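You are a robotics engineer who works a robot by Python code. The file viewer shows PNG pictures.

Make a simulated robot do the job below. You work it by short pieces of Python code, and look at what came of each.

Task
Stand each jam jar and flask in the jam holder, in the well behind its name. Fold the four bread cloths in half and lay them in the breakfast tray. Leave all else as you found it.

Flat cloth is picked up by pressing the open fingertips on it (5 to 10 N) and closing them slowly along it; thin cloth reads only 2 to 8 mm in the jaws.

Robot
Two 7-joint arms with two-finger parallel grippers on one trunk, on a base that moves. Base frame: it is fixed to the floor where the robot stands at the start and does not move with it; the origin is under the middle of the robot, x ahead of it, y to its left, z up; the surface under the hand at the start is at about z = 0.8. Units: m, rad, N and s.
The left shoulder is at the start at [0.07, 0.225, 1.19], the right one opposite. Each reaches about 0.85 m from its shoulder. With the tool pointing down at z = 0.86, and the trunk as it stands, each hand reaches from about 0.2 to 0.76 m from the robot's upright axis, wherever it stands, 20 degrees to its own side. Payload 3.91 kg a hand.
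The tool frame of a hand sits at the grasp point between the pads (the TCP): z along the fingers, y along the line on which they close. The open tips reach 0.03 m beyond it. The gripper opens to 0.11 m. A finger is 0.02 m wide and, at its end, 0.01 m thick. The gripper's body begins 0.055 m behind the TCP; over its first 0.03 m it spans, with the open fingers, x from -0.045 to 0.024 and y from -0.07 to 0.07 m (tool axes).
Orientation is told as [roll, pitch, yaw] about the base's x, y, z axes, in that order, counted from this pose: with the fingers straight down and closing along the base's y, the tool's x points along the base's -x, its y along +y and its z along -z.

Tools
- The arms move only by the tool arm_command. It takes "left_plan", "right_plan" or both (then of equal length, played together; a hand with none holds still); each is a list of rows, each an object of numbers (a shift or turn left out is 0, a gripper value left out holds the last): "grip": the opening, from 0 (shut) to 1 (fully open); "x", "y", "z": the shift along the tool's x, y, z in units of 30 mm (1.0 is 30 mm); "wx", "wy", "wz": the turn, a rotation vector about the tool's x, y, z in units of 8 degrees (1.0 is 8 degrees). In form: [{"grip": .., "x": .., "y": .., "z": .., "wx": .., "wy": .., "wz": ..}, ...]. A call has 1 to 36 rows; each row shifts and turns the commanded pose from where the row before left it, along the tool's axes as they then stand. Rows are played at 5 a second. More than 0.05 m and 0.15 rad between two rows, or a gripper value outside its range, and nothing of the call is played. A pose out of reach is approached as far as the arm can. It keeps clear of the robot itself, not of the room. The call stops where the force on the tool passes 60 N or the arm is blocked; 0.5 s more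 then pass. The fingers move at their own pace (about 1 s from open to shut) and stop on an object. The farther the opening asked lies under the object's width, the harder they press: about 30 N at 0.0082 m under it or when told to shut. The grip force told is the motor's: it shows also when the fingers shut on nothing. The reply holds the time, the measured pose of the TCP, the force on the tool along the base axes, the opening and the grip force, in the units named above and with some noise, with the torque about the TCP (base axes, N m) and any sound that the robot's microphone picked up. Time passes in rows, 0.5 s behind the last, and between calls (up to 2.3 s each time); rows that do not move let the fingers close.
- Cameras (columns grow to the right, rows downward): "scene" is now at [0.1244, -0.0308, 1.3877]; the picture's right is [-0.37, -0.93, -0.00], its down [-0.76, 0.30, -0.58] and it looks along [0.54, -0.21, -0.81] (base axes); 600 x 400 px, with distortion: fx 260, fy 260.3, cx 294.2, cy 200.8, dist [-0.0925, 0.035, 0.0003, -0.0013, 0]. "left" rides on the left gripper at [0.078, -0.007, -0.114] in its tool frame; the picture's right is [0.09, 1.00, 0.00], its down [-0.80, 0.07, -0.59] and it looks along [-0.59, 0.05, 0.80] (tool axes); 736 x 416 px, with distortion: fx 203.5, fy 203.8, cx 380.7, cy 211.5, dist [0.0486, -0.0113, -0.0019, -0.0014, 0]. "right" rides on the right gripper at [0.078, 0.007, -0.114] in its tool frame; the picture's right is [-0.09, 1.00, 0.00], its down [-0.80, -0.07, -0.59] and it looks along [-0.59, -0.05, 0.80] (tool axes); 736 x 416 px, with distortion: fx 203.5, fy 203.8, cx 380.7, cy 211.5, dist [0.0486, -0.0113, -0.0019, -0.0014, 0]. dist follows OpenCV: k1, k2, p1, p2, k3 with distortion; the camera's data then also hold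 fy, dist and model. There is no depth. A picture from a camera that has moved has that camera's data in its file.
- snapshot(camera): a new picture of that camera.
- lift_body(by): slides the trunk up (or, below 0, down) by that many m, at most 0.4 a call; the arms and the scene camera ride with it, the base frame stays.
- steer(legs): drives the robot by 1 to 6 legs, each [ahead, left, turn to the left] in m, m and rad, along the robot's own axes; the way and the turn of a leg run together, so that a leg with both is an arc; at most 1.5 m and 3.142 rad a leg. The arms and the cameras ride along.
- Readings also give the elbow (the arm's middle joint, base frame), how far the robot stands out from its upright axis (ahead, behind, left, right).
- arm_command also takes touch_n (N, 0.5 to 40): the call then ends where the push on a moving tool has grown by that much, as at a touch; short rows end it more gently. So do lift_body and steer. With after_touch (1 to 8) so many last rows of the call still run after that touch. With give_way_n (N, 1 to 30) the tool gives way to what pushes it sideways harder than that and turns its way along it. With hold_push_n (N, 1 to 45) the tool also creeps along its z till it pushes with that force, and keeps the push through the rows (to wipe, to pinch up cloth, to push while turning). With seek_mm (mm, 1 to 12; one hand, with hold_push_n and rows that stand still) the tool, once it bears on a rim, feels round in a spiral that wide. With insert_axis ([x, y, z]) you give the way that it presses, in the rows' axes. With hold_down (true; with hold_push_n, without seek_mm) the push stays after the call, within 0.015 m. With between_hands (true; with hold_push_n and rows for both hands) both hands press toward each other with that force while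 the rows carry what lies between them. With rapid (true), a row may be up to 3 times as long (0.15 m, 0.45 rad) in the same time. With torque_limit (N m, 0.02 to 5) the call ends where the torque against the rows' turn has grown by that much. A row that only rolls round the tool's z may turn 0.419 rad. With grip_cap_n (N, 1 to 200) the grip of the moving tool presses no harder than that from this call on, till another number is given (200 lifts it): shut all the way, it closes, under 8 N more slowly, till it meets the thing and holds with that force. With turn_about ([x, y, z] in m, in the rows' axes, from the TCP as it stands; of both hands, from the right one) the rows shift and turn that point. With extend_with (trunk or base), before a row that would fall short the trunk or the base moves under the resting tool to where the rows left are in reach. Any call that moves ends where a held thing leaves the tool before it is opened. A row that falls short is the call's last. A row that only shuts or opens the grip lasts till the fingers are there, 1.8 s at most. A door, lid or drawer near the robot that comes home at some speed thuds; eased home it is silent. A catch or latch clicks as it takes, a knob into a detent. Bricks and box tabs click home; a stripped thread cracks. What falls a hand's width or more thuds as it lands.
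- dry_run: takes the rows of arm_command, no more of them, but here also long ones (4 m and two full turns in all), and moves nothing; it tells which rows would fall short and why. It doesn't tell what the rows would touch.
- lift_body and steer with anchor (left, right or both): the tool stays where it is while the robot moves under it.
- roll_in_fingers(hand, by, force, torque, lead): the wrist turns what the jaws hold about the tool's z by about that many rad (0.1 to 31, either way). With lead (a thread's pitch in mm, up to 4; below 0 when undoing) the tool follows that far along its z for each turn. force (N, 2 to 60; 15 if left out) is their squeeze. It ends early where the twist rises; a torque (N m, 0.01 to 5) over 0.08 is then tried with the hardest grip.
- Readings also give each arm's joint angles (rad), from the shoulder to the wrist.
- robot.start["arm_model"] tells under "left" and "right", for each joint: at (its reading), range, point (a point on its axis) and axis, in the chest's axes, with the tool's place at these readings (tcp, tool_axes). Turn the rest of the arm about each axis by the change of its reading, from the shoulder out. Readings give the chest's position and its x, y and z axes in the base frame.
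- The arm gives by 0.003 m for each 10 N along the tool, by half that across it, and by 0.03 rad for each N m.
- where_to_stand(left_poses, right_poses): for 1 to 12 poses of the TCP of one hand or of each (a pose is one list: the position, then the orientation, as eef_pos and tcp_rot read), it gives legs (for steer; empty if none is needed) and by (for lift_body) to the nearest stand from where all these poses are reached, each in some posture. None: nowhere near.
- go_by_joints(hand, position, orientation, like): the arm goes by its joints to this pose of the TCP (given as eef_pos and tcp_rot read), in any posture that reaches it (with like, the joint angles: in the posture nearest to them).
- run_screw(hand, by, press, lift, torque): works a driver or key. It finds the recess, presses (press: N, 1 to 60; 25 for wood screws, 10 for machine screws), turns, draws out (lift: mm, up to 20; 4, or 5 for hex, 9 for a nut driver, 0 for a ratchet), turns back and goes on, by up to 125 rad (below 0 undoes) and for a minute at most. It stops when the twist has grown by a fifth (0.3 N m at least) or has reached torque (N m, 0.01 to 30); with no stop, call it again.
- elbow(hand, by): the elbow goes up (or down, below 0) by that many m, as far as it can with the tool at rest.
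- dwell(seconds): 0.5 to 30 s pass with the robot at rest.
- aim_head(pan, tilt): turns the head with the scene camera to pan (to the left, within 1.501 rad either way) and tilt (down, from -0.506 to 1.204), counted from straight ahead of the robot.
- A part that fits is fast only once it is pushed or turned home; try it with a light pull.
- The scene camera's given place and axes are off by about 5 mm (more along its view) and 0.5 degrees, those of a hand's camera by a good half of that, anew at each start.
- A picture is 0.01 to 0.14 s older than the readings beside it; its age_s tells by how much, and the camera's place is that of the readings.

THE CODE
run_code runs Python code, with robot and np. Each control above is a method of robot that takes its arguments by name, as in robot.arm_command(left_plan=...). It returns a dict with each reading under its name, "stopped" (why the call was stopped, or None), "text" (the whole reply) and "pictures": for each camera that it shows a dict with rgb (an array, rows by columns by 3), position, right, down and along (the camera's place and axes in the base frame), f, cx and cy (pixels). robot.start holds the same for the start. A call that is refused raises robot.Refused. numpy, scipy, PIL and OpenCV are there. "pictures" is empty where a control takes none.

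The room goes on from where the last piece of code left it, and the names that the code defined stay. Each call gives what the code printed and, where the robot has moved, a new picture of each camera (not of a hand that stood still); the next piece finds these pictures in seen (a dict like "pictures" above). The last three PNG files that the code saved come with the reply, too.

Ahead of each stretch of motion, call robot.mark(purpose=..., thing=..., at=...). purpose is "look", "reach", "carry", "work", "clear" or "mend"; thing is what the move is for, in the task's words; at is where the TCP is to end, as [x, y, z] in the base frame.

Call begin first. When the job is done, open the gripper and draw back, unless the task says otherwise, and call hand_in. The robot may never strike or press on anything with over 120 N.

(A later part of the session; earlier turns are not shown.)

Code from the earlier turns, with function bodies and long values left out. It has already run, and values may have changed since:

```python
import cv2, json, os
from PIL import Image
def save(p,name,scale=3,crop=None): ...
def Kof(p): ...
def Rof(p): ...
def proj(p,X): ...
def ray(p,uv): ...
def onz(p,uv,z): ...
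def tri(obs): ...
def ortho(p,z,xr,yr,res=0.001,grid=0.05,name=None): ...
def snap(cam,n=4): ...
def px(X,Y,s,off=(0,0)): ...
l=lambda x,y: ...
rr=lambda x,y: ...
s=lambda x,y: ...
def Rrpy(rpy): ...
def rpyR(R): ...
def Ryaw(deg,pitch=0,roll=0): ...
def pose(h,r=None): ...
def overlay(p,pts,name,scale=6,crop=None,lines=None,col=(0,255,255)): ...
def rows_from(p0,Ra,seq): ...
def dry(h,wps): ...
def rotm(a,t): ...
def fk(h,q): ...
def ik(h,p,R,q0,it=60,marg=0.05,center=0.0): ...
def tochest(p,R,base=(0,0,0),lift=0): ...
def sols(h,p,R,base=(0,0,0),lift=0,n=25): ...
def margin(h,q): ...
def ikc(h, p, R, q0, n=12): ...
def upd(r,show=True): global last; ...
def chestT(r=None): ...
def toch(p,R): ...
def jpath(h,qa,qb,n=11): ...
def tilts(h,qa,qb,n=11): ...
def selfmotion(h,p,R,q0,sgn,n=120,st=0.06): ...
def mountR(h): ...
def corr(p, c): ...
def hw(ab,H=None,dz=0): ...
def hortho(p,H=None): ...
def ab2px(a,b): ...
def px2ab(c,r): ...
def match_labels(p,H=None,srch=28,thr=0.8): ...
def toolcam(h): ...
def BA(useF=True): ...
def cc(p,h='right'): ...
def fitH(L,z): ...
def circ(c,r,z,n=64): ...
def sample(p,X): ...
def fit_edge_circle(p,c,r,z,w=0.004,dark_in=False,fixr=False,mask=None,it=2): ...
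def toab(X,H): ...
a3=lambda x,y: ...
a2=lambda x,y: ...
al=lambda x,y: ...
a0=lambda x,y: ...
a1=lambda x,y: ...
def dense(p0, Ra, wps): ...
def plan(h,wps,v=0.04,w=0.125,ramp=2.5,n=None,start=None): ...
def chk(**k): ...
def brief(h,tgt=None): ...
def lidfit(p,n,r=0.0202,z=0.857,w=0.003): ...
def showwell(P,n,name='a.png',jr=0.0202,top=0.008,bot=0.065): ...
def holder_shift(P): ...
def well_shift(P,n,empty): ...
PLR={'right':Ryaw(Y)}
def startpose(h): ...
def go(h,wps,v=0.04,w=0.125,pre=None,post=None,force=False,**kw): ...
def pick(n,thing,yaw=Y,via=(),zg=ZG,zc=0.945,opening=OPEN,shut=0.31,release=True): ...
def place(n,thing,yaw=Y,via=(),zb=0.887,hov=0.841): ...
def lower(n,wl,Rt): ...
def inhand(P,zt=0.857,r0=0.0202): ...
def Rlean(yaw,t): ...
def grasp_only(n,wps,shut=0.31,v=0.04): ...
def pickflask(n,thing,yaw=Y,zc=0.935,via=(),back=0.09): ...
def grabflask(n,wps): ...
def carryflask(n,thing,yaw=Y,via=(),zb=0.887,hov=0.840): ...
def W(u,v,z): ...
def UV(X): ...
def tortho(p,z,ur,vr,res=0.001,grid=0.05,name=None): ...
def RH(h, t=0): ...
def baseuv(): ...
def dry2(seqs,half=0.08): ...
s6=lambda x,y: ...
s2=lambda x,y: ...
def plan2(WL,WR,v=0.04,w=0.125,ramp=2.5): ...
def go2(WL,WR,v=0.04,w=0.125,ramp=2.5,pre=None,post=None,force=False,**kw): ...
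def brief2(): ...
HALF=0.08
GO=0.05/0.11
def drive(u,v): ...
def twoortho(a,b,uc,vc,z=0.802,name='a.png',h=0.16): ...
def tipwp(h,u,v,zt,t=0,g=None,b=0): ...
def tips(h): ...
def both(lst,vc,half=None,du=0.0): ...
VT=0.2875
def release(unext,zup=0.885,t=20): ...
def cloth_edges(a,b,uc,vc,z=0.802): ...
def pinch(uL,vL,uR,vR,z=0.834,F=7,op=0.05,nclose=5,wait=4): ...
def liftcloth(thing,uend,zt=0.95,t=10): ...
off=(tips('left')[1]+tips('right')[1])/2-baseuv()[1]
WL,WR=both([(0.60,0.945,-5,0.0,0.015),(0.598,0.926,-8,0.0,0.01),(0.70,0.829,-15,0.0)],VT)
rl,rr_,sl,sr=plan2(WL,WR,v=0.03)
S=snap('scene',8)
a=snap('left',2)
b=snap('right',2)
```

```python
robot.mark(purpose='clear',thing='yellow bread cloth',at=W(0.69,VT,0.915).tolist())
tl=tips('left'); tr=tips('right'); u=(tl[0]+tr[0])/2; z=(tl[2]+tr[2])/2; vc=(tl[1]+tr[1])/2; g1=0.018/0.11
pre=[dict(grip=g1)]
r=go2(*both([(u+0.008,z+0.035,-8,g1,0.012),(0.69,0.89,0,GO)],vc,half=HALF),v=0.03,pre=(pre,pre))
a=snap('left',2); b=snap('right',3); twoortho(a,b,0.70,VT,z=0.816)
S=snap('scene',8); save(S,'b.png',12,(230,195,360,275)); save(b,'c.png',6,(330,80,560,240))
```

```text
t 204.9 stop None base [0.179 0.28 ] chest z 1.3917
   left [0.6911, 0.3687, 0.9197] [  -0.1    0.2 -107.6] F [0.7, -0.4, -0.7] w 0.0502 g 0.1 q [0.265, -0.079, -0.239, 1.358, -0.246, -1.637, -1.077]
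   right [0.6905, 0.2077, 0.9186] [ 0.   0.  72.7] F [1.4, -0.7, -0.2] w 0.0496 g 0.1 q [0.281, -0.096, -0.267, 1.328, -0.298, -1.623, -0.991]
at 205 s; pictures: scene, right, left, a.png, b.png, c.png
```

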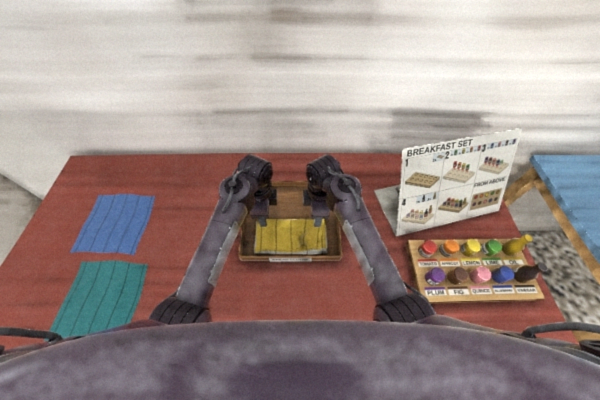

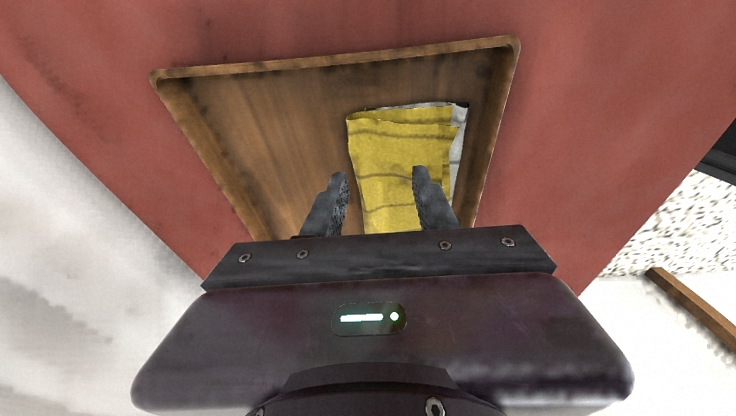

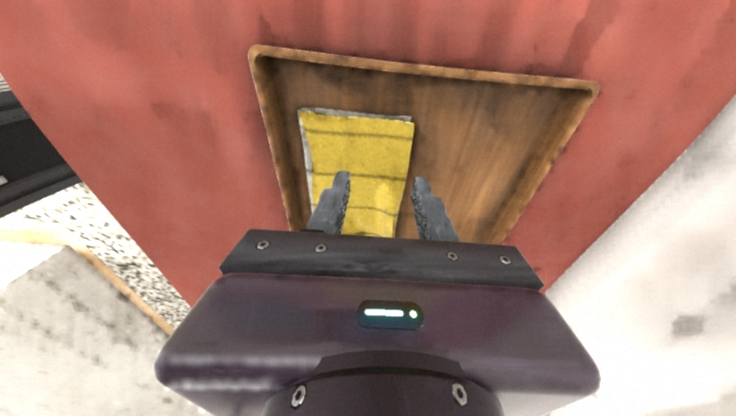

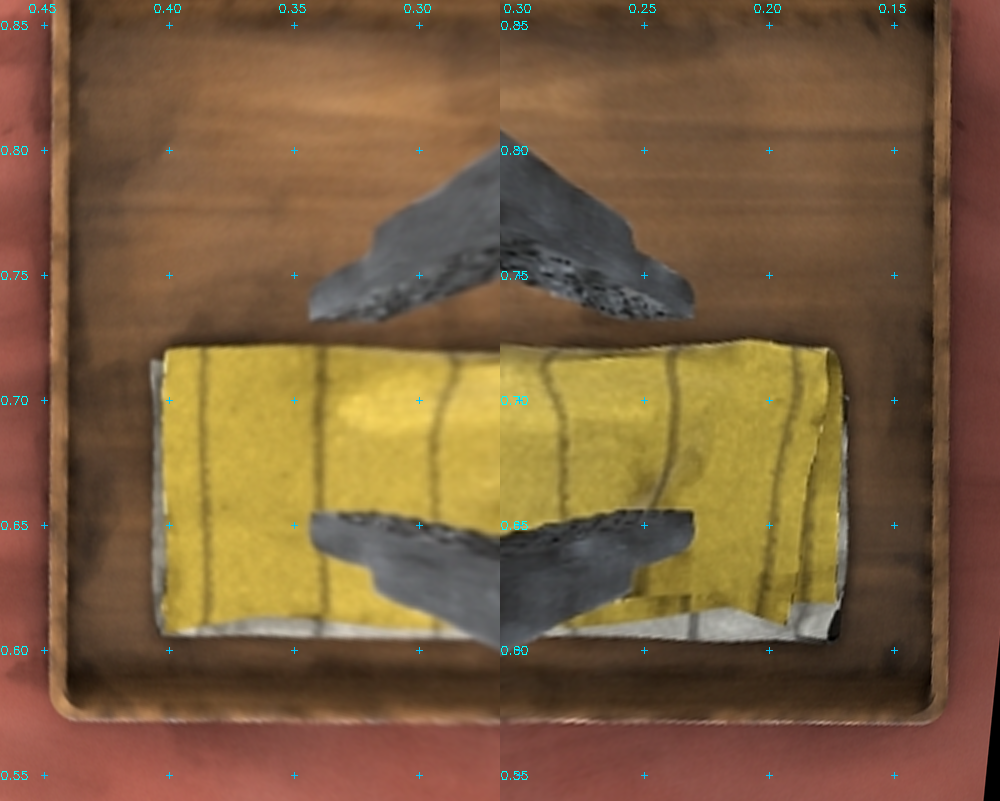

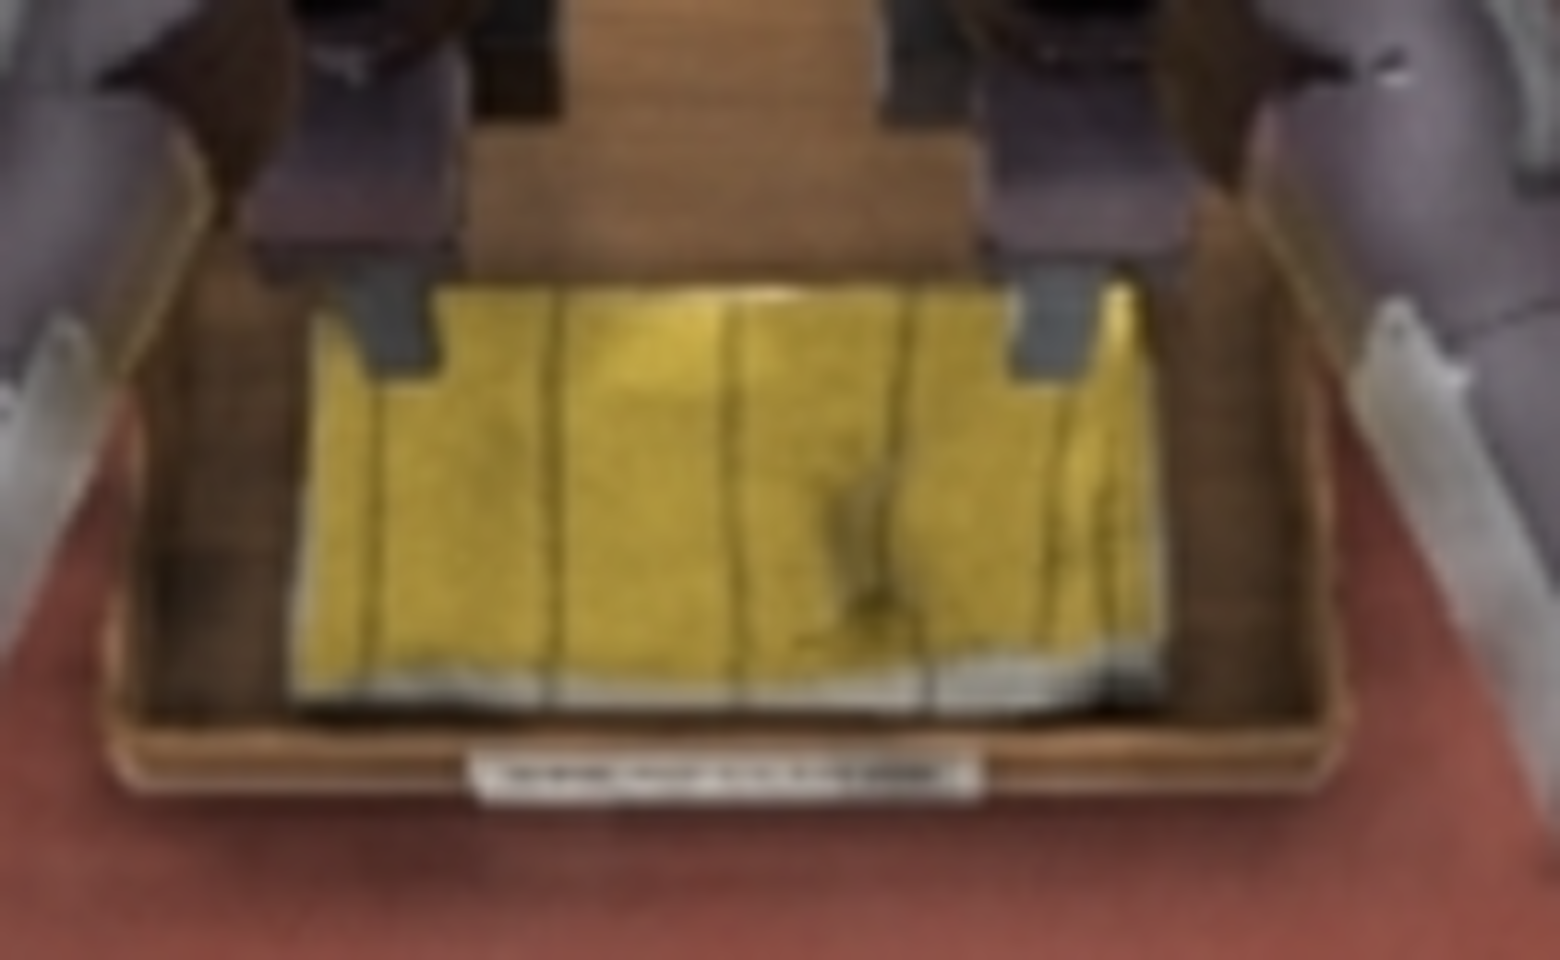

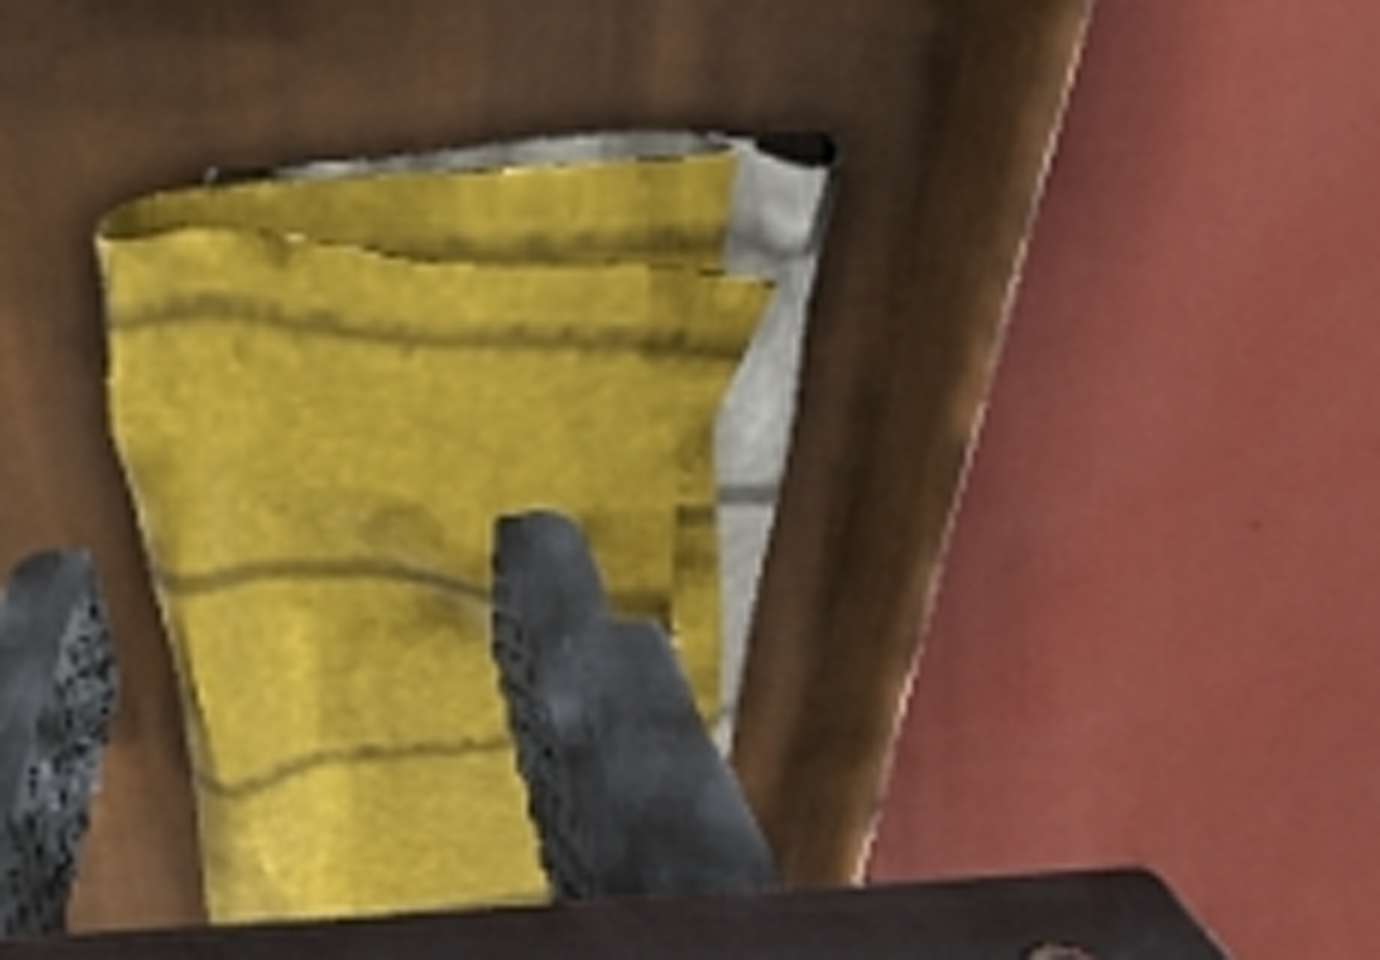

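```python
robot.mark(purpose='mend',thing='yellow bread cloth, ridge in the top layer',at=W(0.636,0.213,0.845).tolist())
g=0.016/0.11
rl,sl=plan('left',[tipwp('left',0.484,0.369,0.885,0,GO)],v=0.04,start=startpose('left'))
r1_,s1=plan('right',[tipwp('right',0.645,0.235,0.862,0,g,0.02),tipwp('right',0.636,0.257,0.836,0,g)],v=0.018,start=startpose('right'))
r2_,s2_=plan('right',[tipwp('right',0.636,0.240,0.8175,0,g,0.008),tipwp('right',0.636,0.212,0.8155,0,g,0.005),tipwp('right',0.636,0.205,0.835,0,g)],v=0.008,ramp=1,start=s1[-1][:2])
r3_,s3=plan('right',[tipwp('right',0.60,0.2075,0.885,0,GO)],v=0.03,ramp=1.5,start=s2_[-1][:2])
rr_=r1_+r2_+r3_; rl=rl+[dict()]*(len(rr_)-len(rl)); print(len(rr_))
t=chk(left_plan=rl,right_plan=rr_); print(t)
if 'would fall short' not in t:
    r=upd(robot.arm_command(left_plan=rl,right_plan=rr_),False); PLR['left']=sl[-1][1]; PLR['right']=s3[-1][1]; brief2()
    a=snap('left',2); b=snap('right',3); twoortho(a,b,0.70,VT,z=0.812)
    S=snap('scene',8); save(S,'b.png',12,(230,195,360,275))
```

```text
22
every row is in reach
t 209.8 stop None base [0.177 0.28 ] chest z 1.3917
   left [0.4842, 0.3689, 0.9154] [  -0.2    0.2 -107.6] F [0.8, 0.1, 1.1] w 0.0502 g 0.0 q [-0.339, 0.141, -0.417, 1.997, -0.255, -1.635, -0.88]
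   right [0.6, 0.2074, 0.9153] [ 0.  -0.1 72.6] F [0.3, -0.6, -1.4] w 0.0496 g 0.0 q [0.003, -0.035, -0.326, 1.649, -0.335, -1.667, -0.911]
at 210 s; pictures: scene, right, left, a.png, b.png
```

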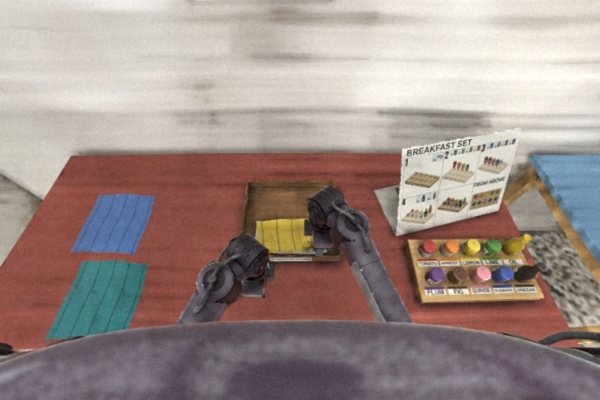

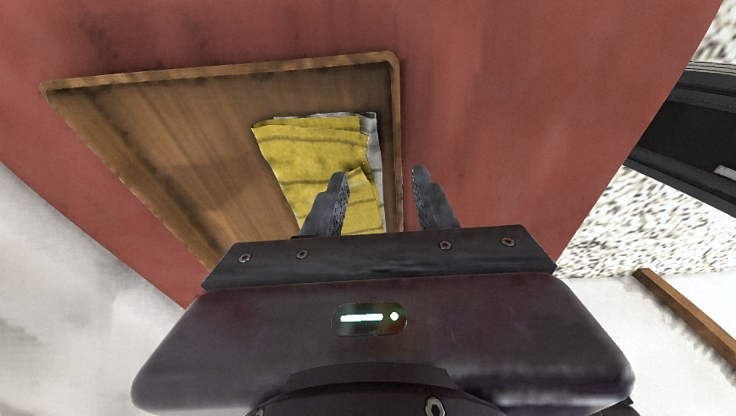

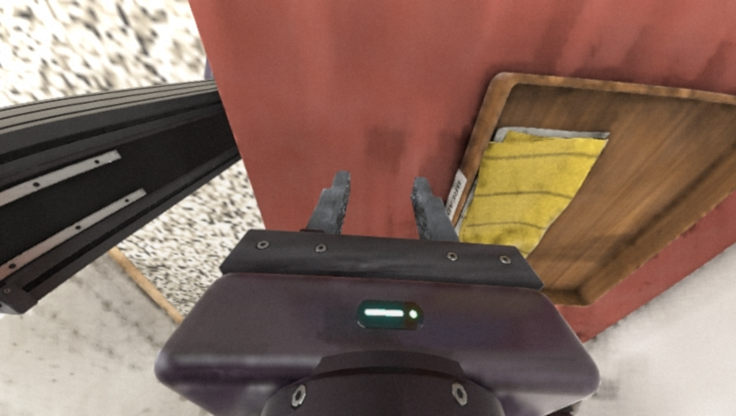

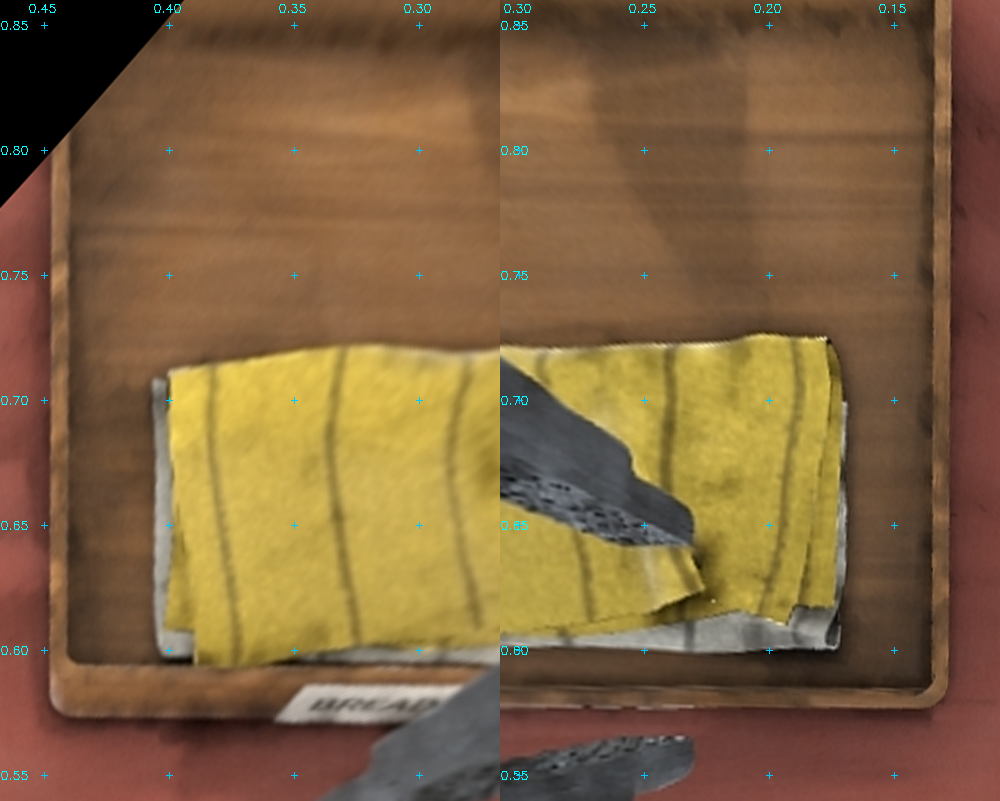

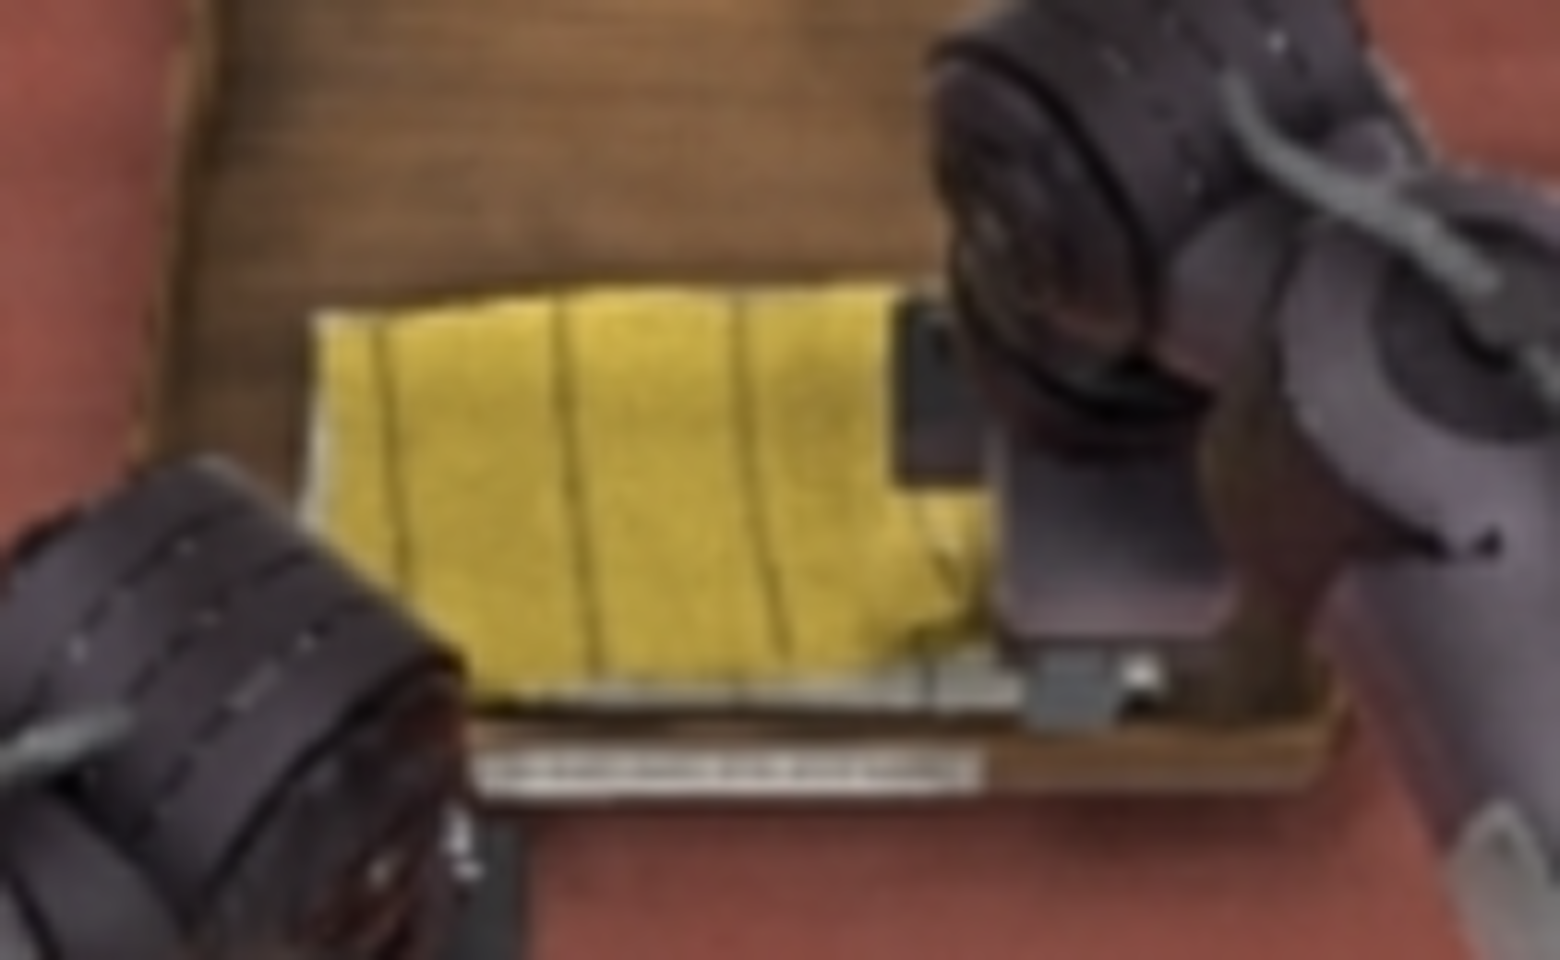

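```python
robot.mark(purpose='mend',thing='yellow bread cloth, ridge in the top layer',at=W(0.632,0.187,0.842).tolist())
g=0.012/0.11
r=go2([tipwp('left',0.632,0.376,0.875,0,g,0.025),tipwp('left',0.632,0.376,0.818,0,g)],[tipwp('right',0.632,0.200,0.86,0,g,0.015),tipwp('right',0.632,0.200,0.818,0,g)],v=0.03)
a=snap('left',2); b=snap('right',2)
Image.fromarray(np.hstack([cv2.resize(p['rgb'][90:240,290:490],None,fx=4,fy=4,interpolation=cv2.INTER_CUBIC) for p in (a,b)])).save('b.png')
```

```text
t 212.1 stop None base [0.178 0.28 ] chest z 1.3917
   left [0.6328, 0.3764, 0.848] [  -0.2    0.2 -107. ] F [0.0, 1.0, 1.4] w 0.0122 g 0.1 q [0.103, 0.0, -0.302, 1.375, -0.265, -1.47, -1.0]
   right [0.6314, 0.1999, 0.8481] [ 0.1  0.  72.6] F [-0.3, -0.5, -0.4] w 0.0116 g 0.0 q [0.122, -0.007, -0.342, 1.353, -0.316, -1.463, -0.916]
at 212 s; pictures: scene, right, left, b.png
```

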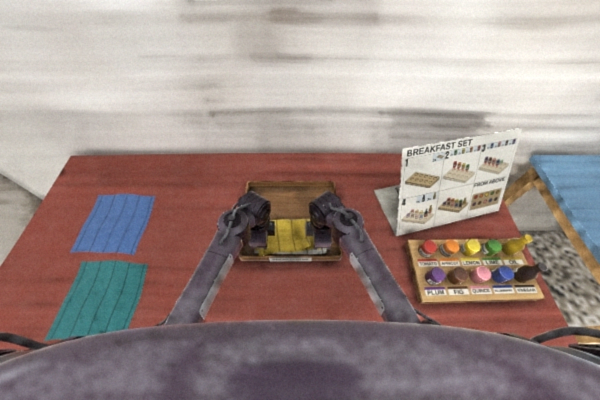

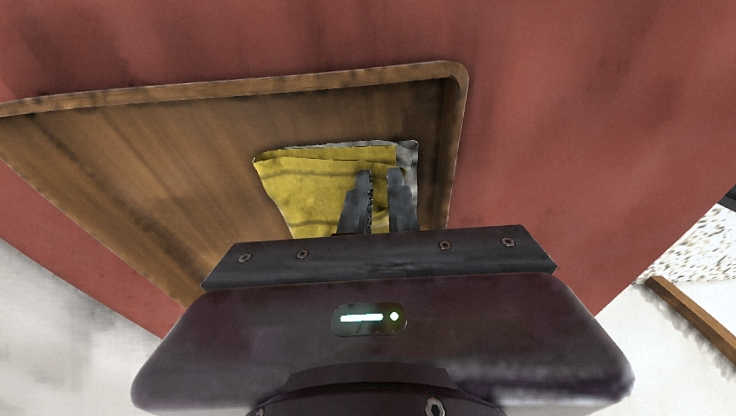

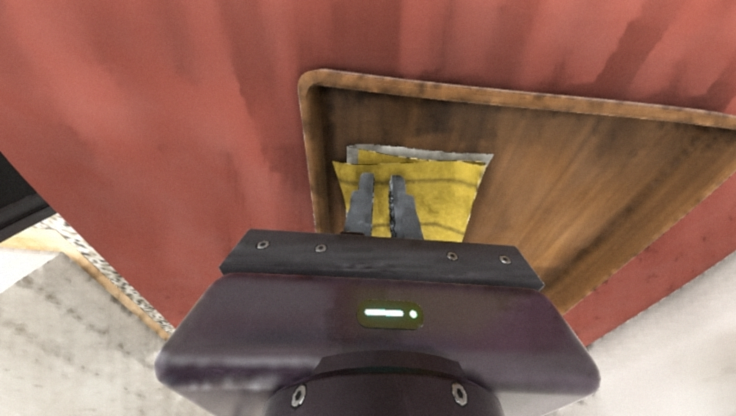

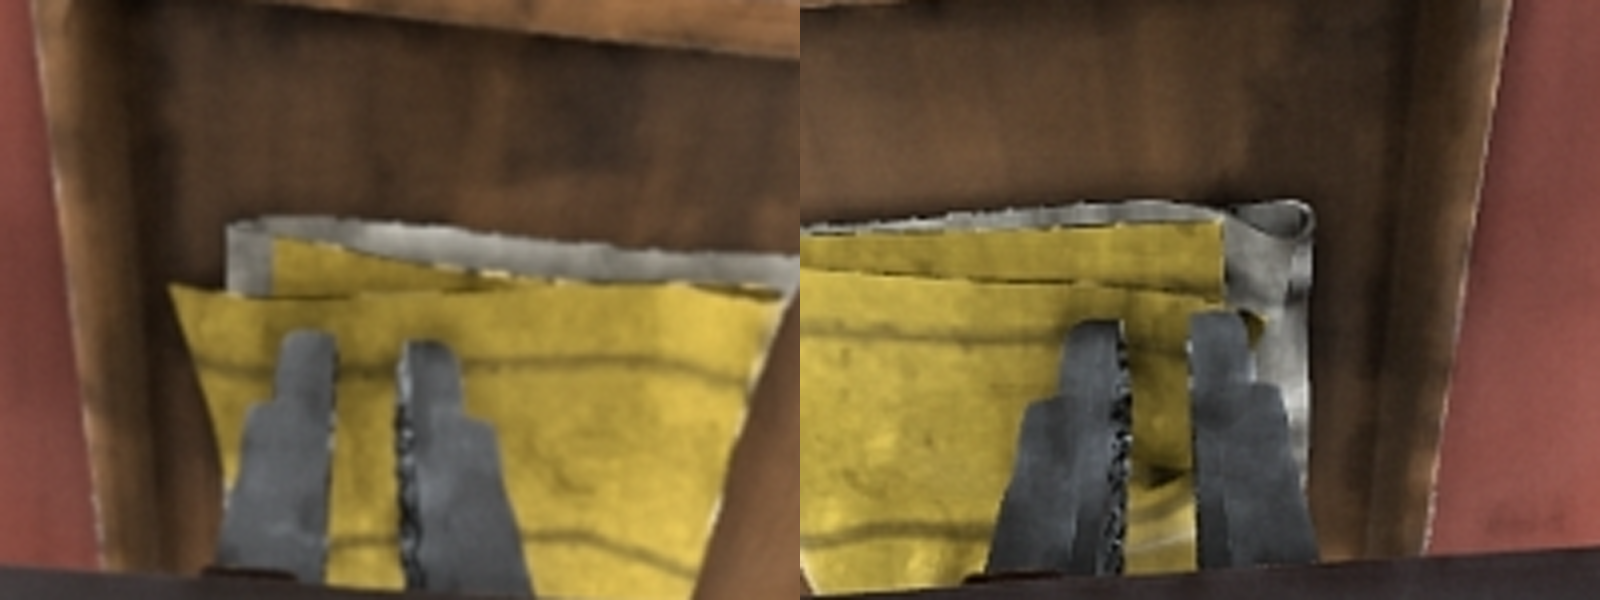

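```python
rl=[dict()]*7+[dict(x=0.0023/0.03,y=0.0007/0.03)]*6; rr_=[dict()]*7+[dict(x=0.0021/0.03)]*6
r=upd(robot.arm_command(left_plan=rl,right_plan=rr_,hold_push_n=3),False); brief2()
a=snap('left',2); b=snap('right',2)
Image.fromarray(np.hstack([cv2.resize(p['rgb'][90:240,240:500],None,fx=3.5,fy=3.5,interpolation=cv2.INTER_CUBIC) for p in (a,b)])).save('b.png')
S=snap('scene',8); save(S,'a.png',10,(230,195,360,275))
```

```text
t 215.2 stop None base [0.178 0.28 ] chest z 1.3917
   left [0.6364, 0.3899, 0.8425] [  -0.2    0.2 -107.1] F [0.6, -1.1, 1.0] w 0.0122 g 0.1 q [0.106, 0.009, -0.269, 1.354, -0.281, -1.452, -1.019]
   right [0.6321, 0.1878, 0.8415] [ 0.  -0.1 72.6] F [1.8, 1.3, 3.9] w 0.0116 g 0.0 q [0.117, 0.003, -0.316, 1.34, -0.328, -1.442, -0.929]
at 215 s; pictures: scene, right, left, b.png, a.png
```

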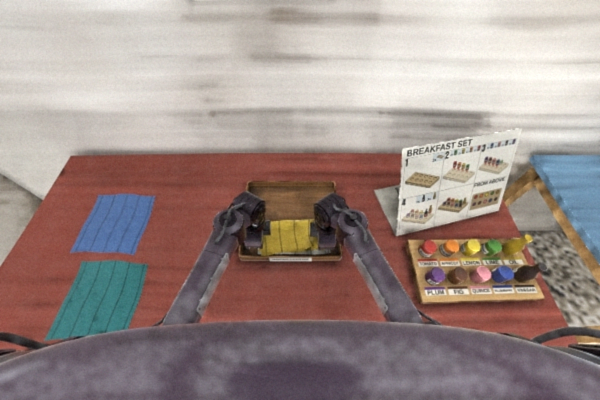

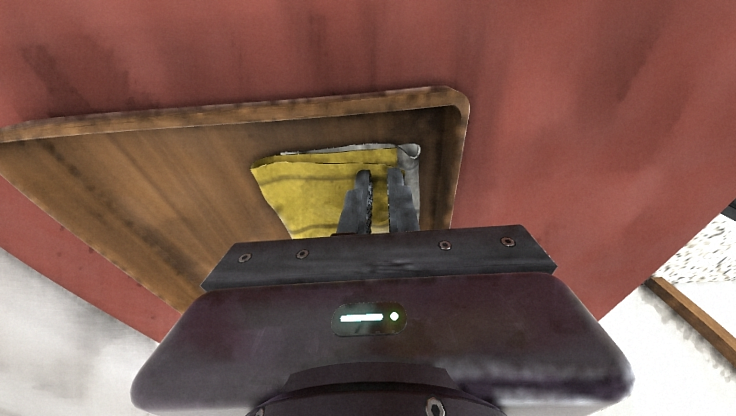

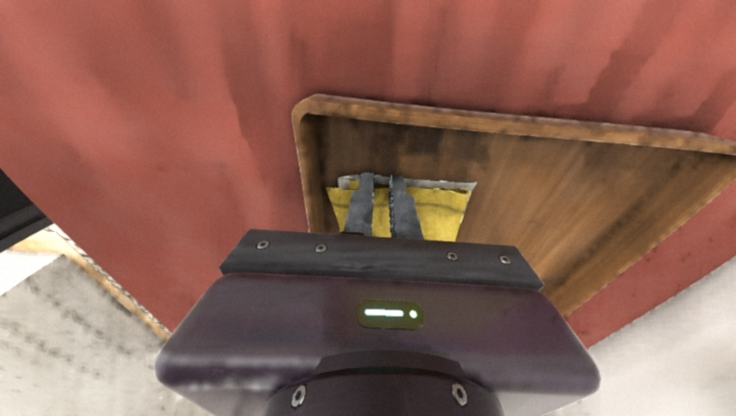

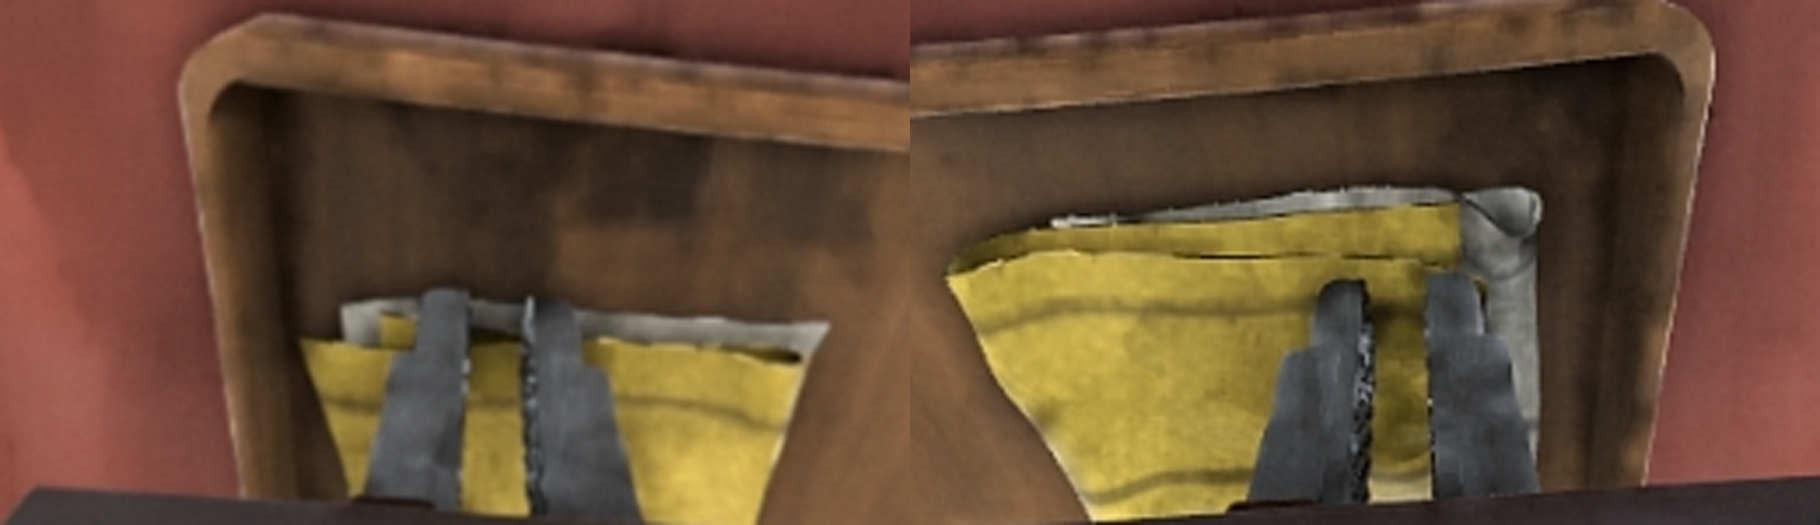

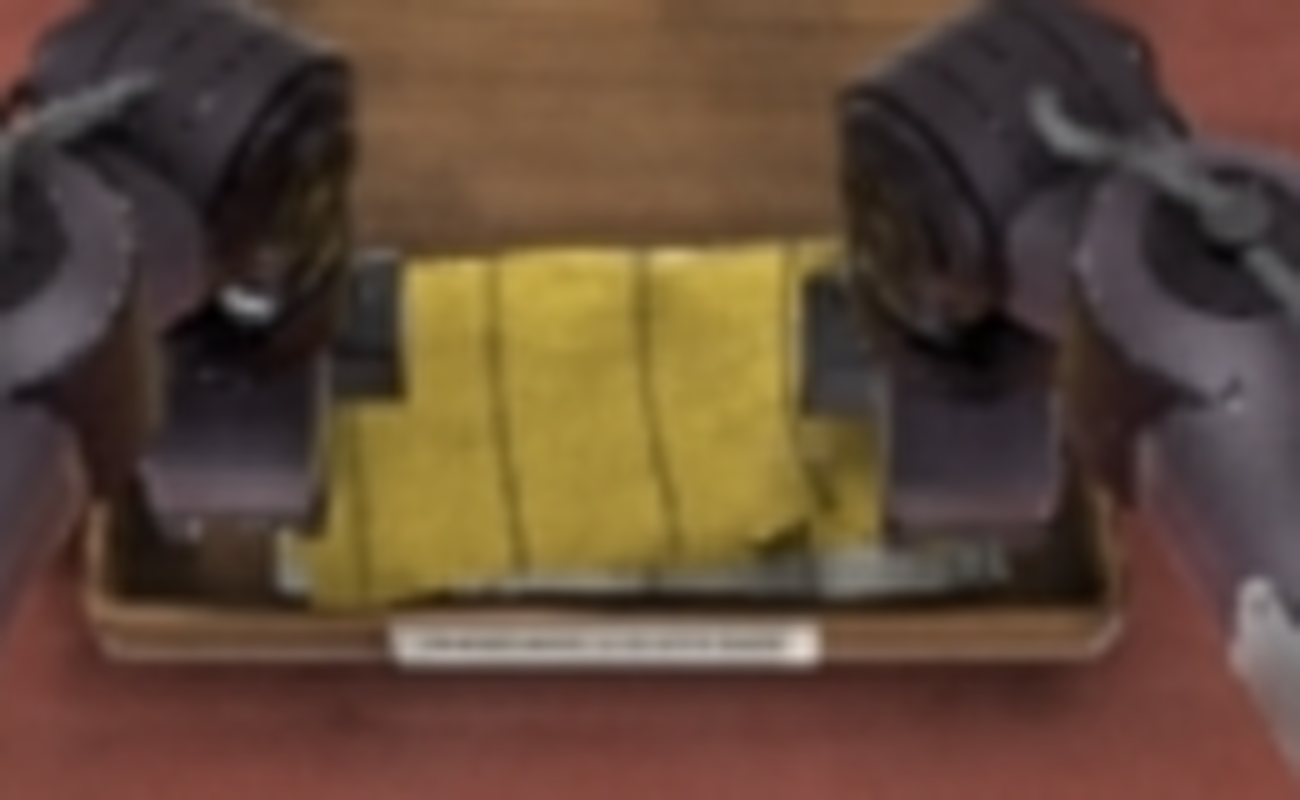

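```python
r=go('left',[tipwp('left',0.636,0.390,0.822,0,None,0.005),tipwp('left',0.630,0.366,0.822,0,None,0.005),tipwp('left',0.630,0.366,0.812,0,None)],v=0.012)
rl=[dict()]*6+[dict(x=0.0025/0.03,y=0.0007/0.03)]*6; rr_=[dict()]*6+[dict(x=0.0013/0.03)]*6
r=upd(robot.arm_command(left_plan=rl,right_plan=rr_,hold_push_n=5),False); brief2()
a=snap('left',2); b=snap('right',2)
Image.fromarray(np.hstack([cv2.resize(p['rgb'][90:240,240:500],None,fx=3.5,fy=3.5,interpolation=cv2.INTER_CUBIC) for p in (a,b)])).save('b.png')
S=snap('scene',8); save(S,'a.png',10,(230,195,360,275))
```

```text
t 217.5 stop None left [0.7102, 0.1609, 0.8425] [   0.1   -0.2 -107.4] err [-0.5  0.3  0.5] F [1.9, -0.6, 1.7] w 0.0122 g 0.1 q [0.103, -0.002, -0.328, 1.358, -0.264, -1.447, -0.983] chest z 1.3917
t 220.3 stop None base [0.177 0.28 ] chest z 1.3917
   left [0.6339, 0.379, 0.841] [   0.2   -0.4 -107.4] F [-1.7, -2.8, 4.1] w 0.0122 g 0.0 q [0.106, 0.002, -0.288, 1.349, -0.284, -1.438, -1.002]
   right [0.6321, 0.1812, 0.8412] [ 0.  -0.3 72.7] F [0.8, 3.2, 3.5] w 0.0116 g 0.0 q [0.112, 0.007, -0.298, 1.346, -0.34, -1.438, -0.937]
at 220 s; pictures: scene, right, left, b.png, a.png
```

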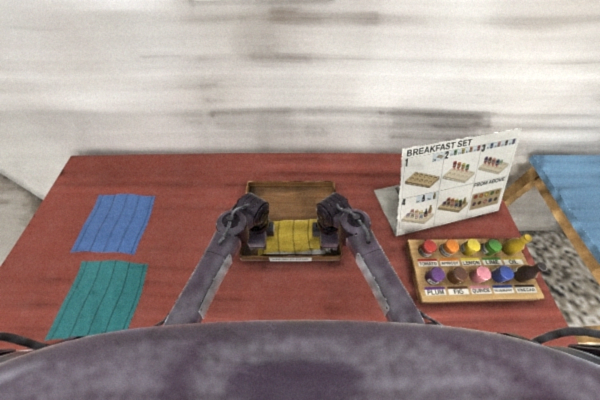

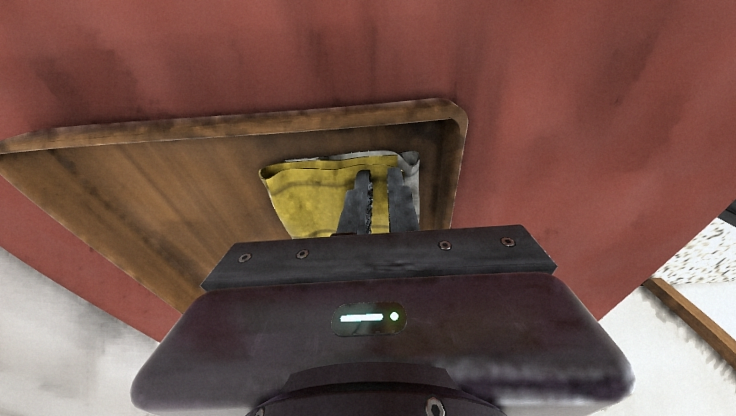

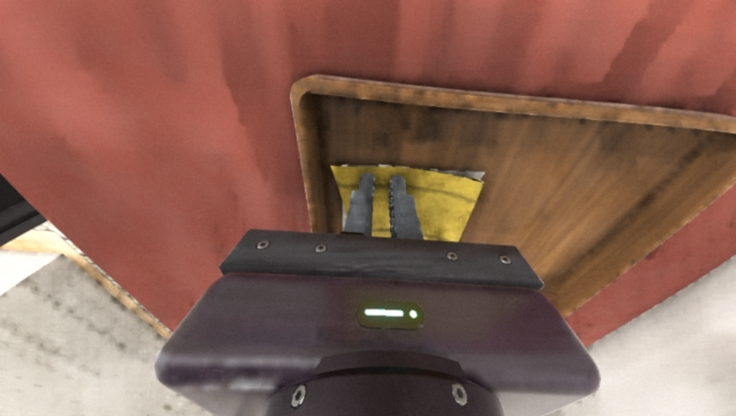

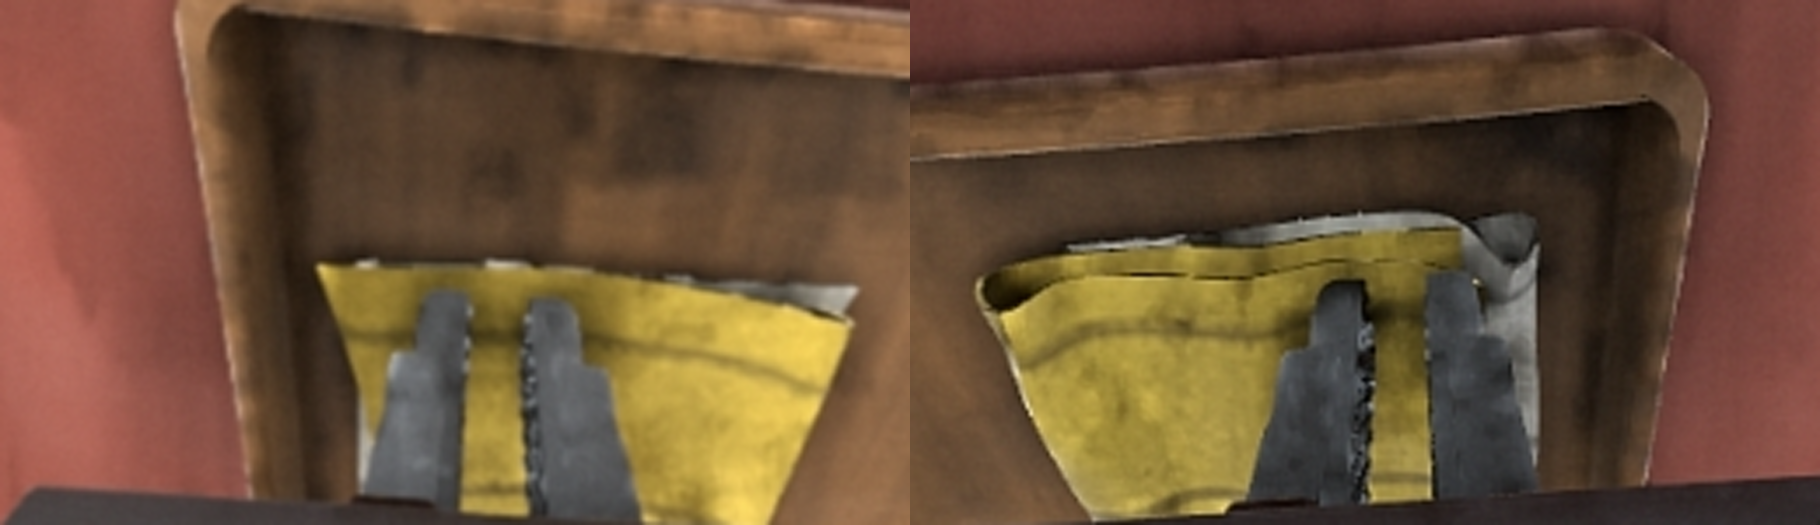

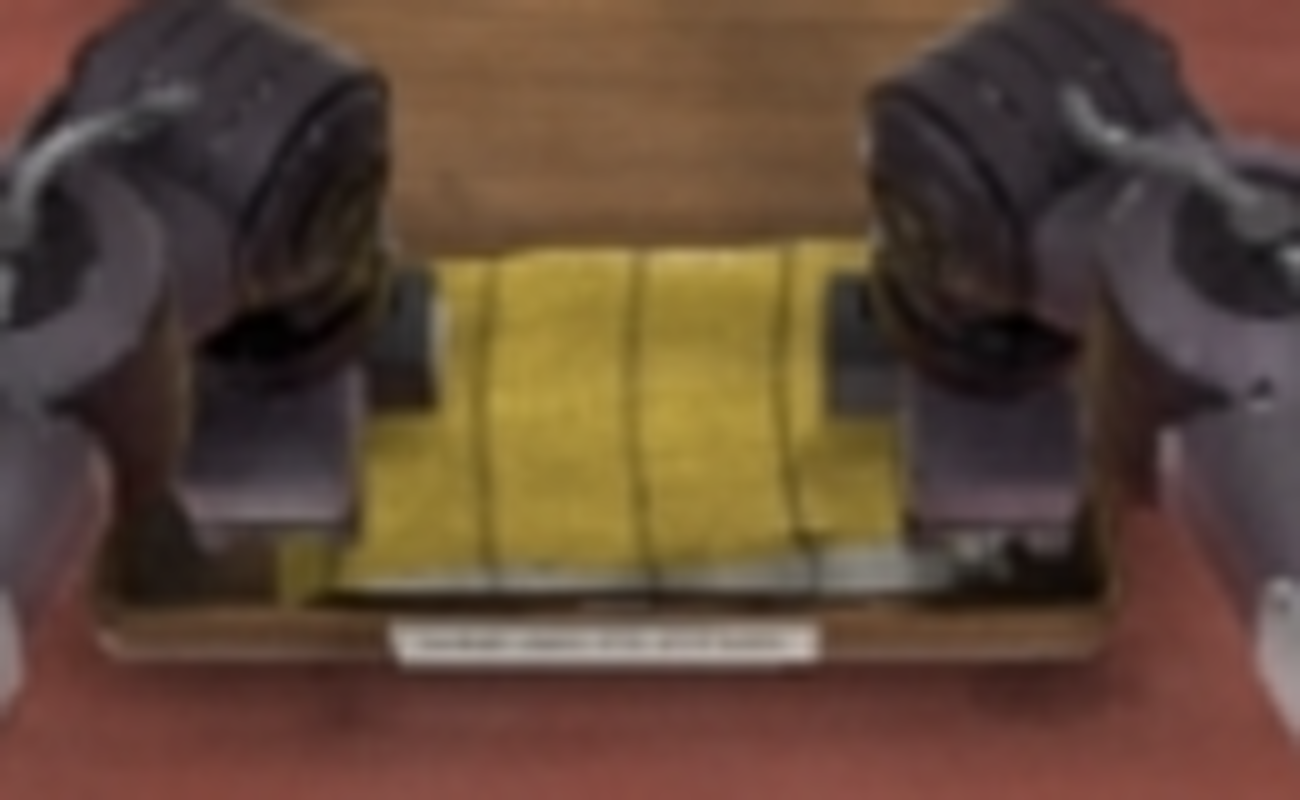

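```python
tl,tr=tips('left'),tips('right')
robot.mark(purpose='reach',thing='teal bread cloth',at=W(0.457,0.854,0.832).tolist())
g=0.012/0.11
r=go2([tipwp('left',tl[0],tl[1],0.835,0,g,0.005),tipwp('left',tl[0],tl[1],0.872,0,GO,0.015),tipwp('left',0.485,VT+HALF,0.875,0,GO)],[tipwp('right',tr[0],tr[1],0.835,0,g,0.005),tipwp('right',tr[0],tr[1],0.872,0,GO,0.015),tipwp('right',0.485,VT-HALF,0.875,0,GO)],v=0.03)
a=snap('left',2); b=snap('right',3); twoortho(a,b,0.70,VT,z=0.813)
S=snap('scene',8); save(S,'b.png',12,(230,195,360,275))
```

```text
t 222.8 stop None base [0.176 0.28 ] chest z 1.3917
   left [0.4848, 0.369, 0.9028] [   0.1    0.3 -107.3] F [0.2, -0.8, -0.2] w 0.0502 g 0.1 q [-0.33, 0.148, -0.412, 1.958, -0.304, -1.597, -0.829]
   right [0.4841, 0.2067, 0.902] [ 0.   0.2 72.6] F [0.6, -0.3, -1.2] w 0.0496 g 0.1 q [-0.293, 0.141, -0.463, 1.927, -0.353, -1.604, -0.737]
at 223 s; pictures: scene, right, left, a.png, b.png
```

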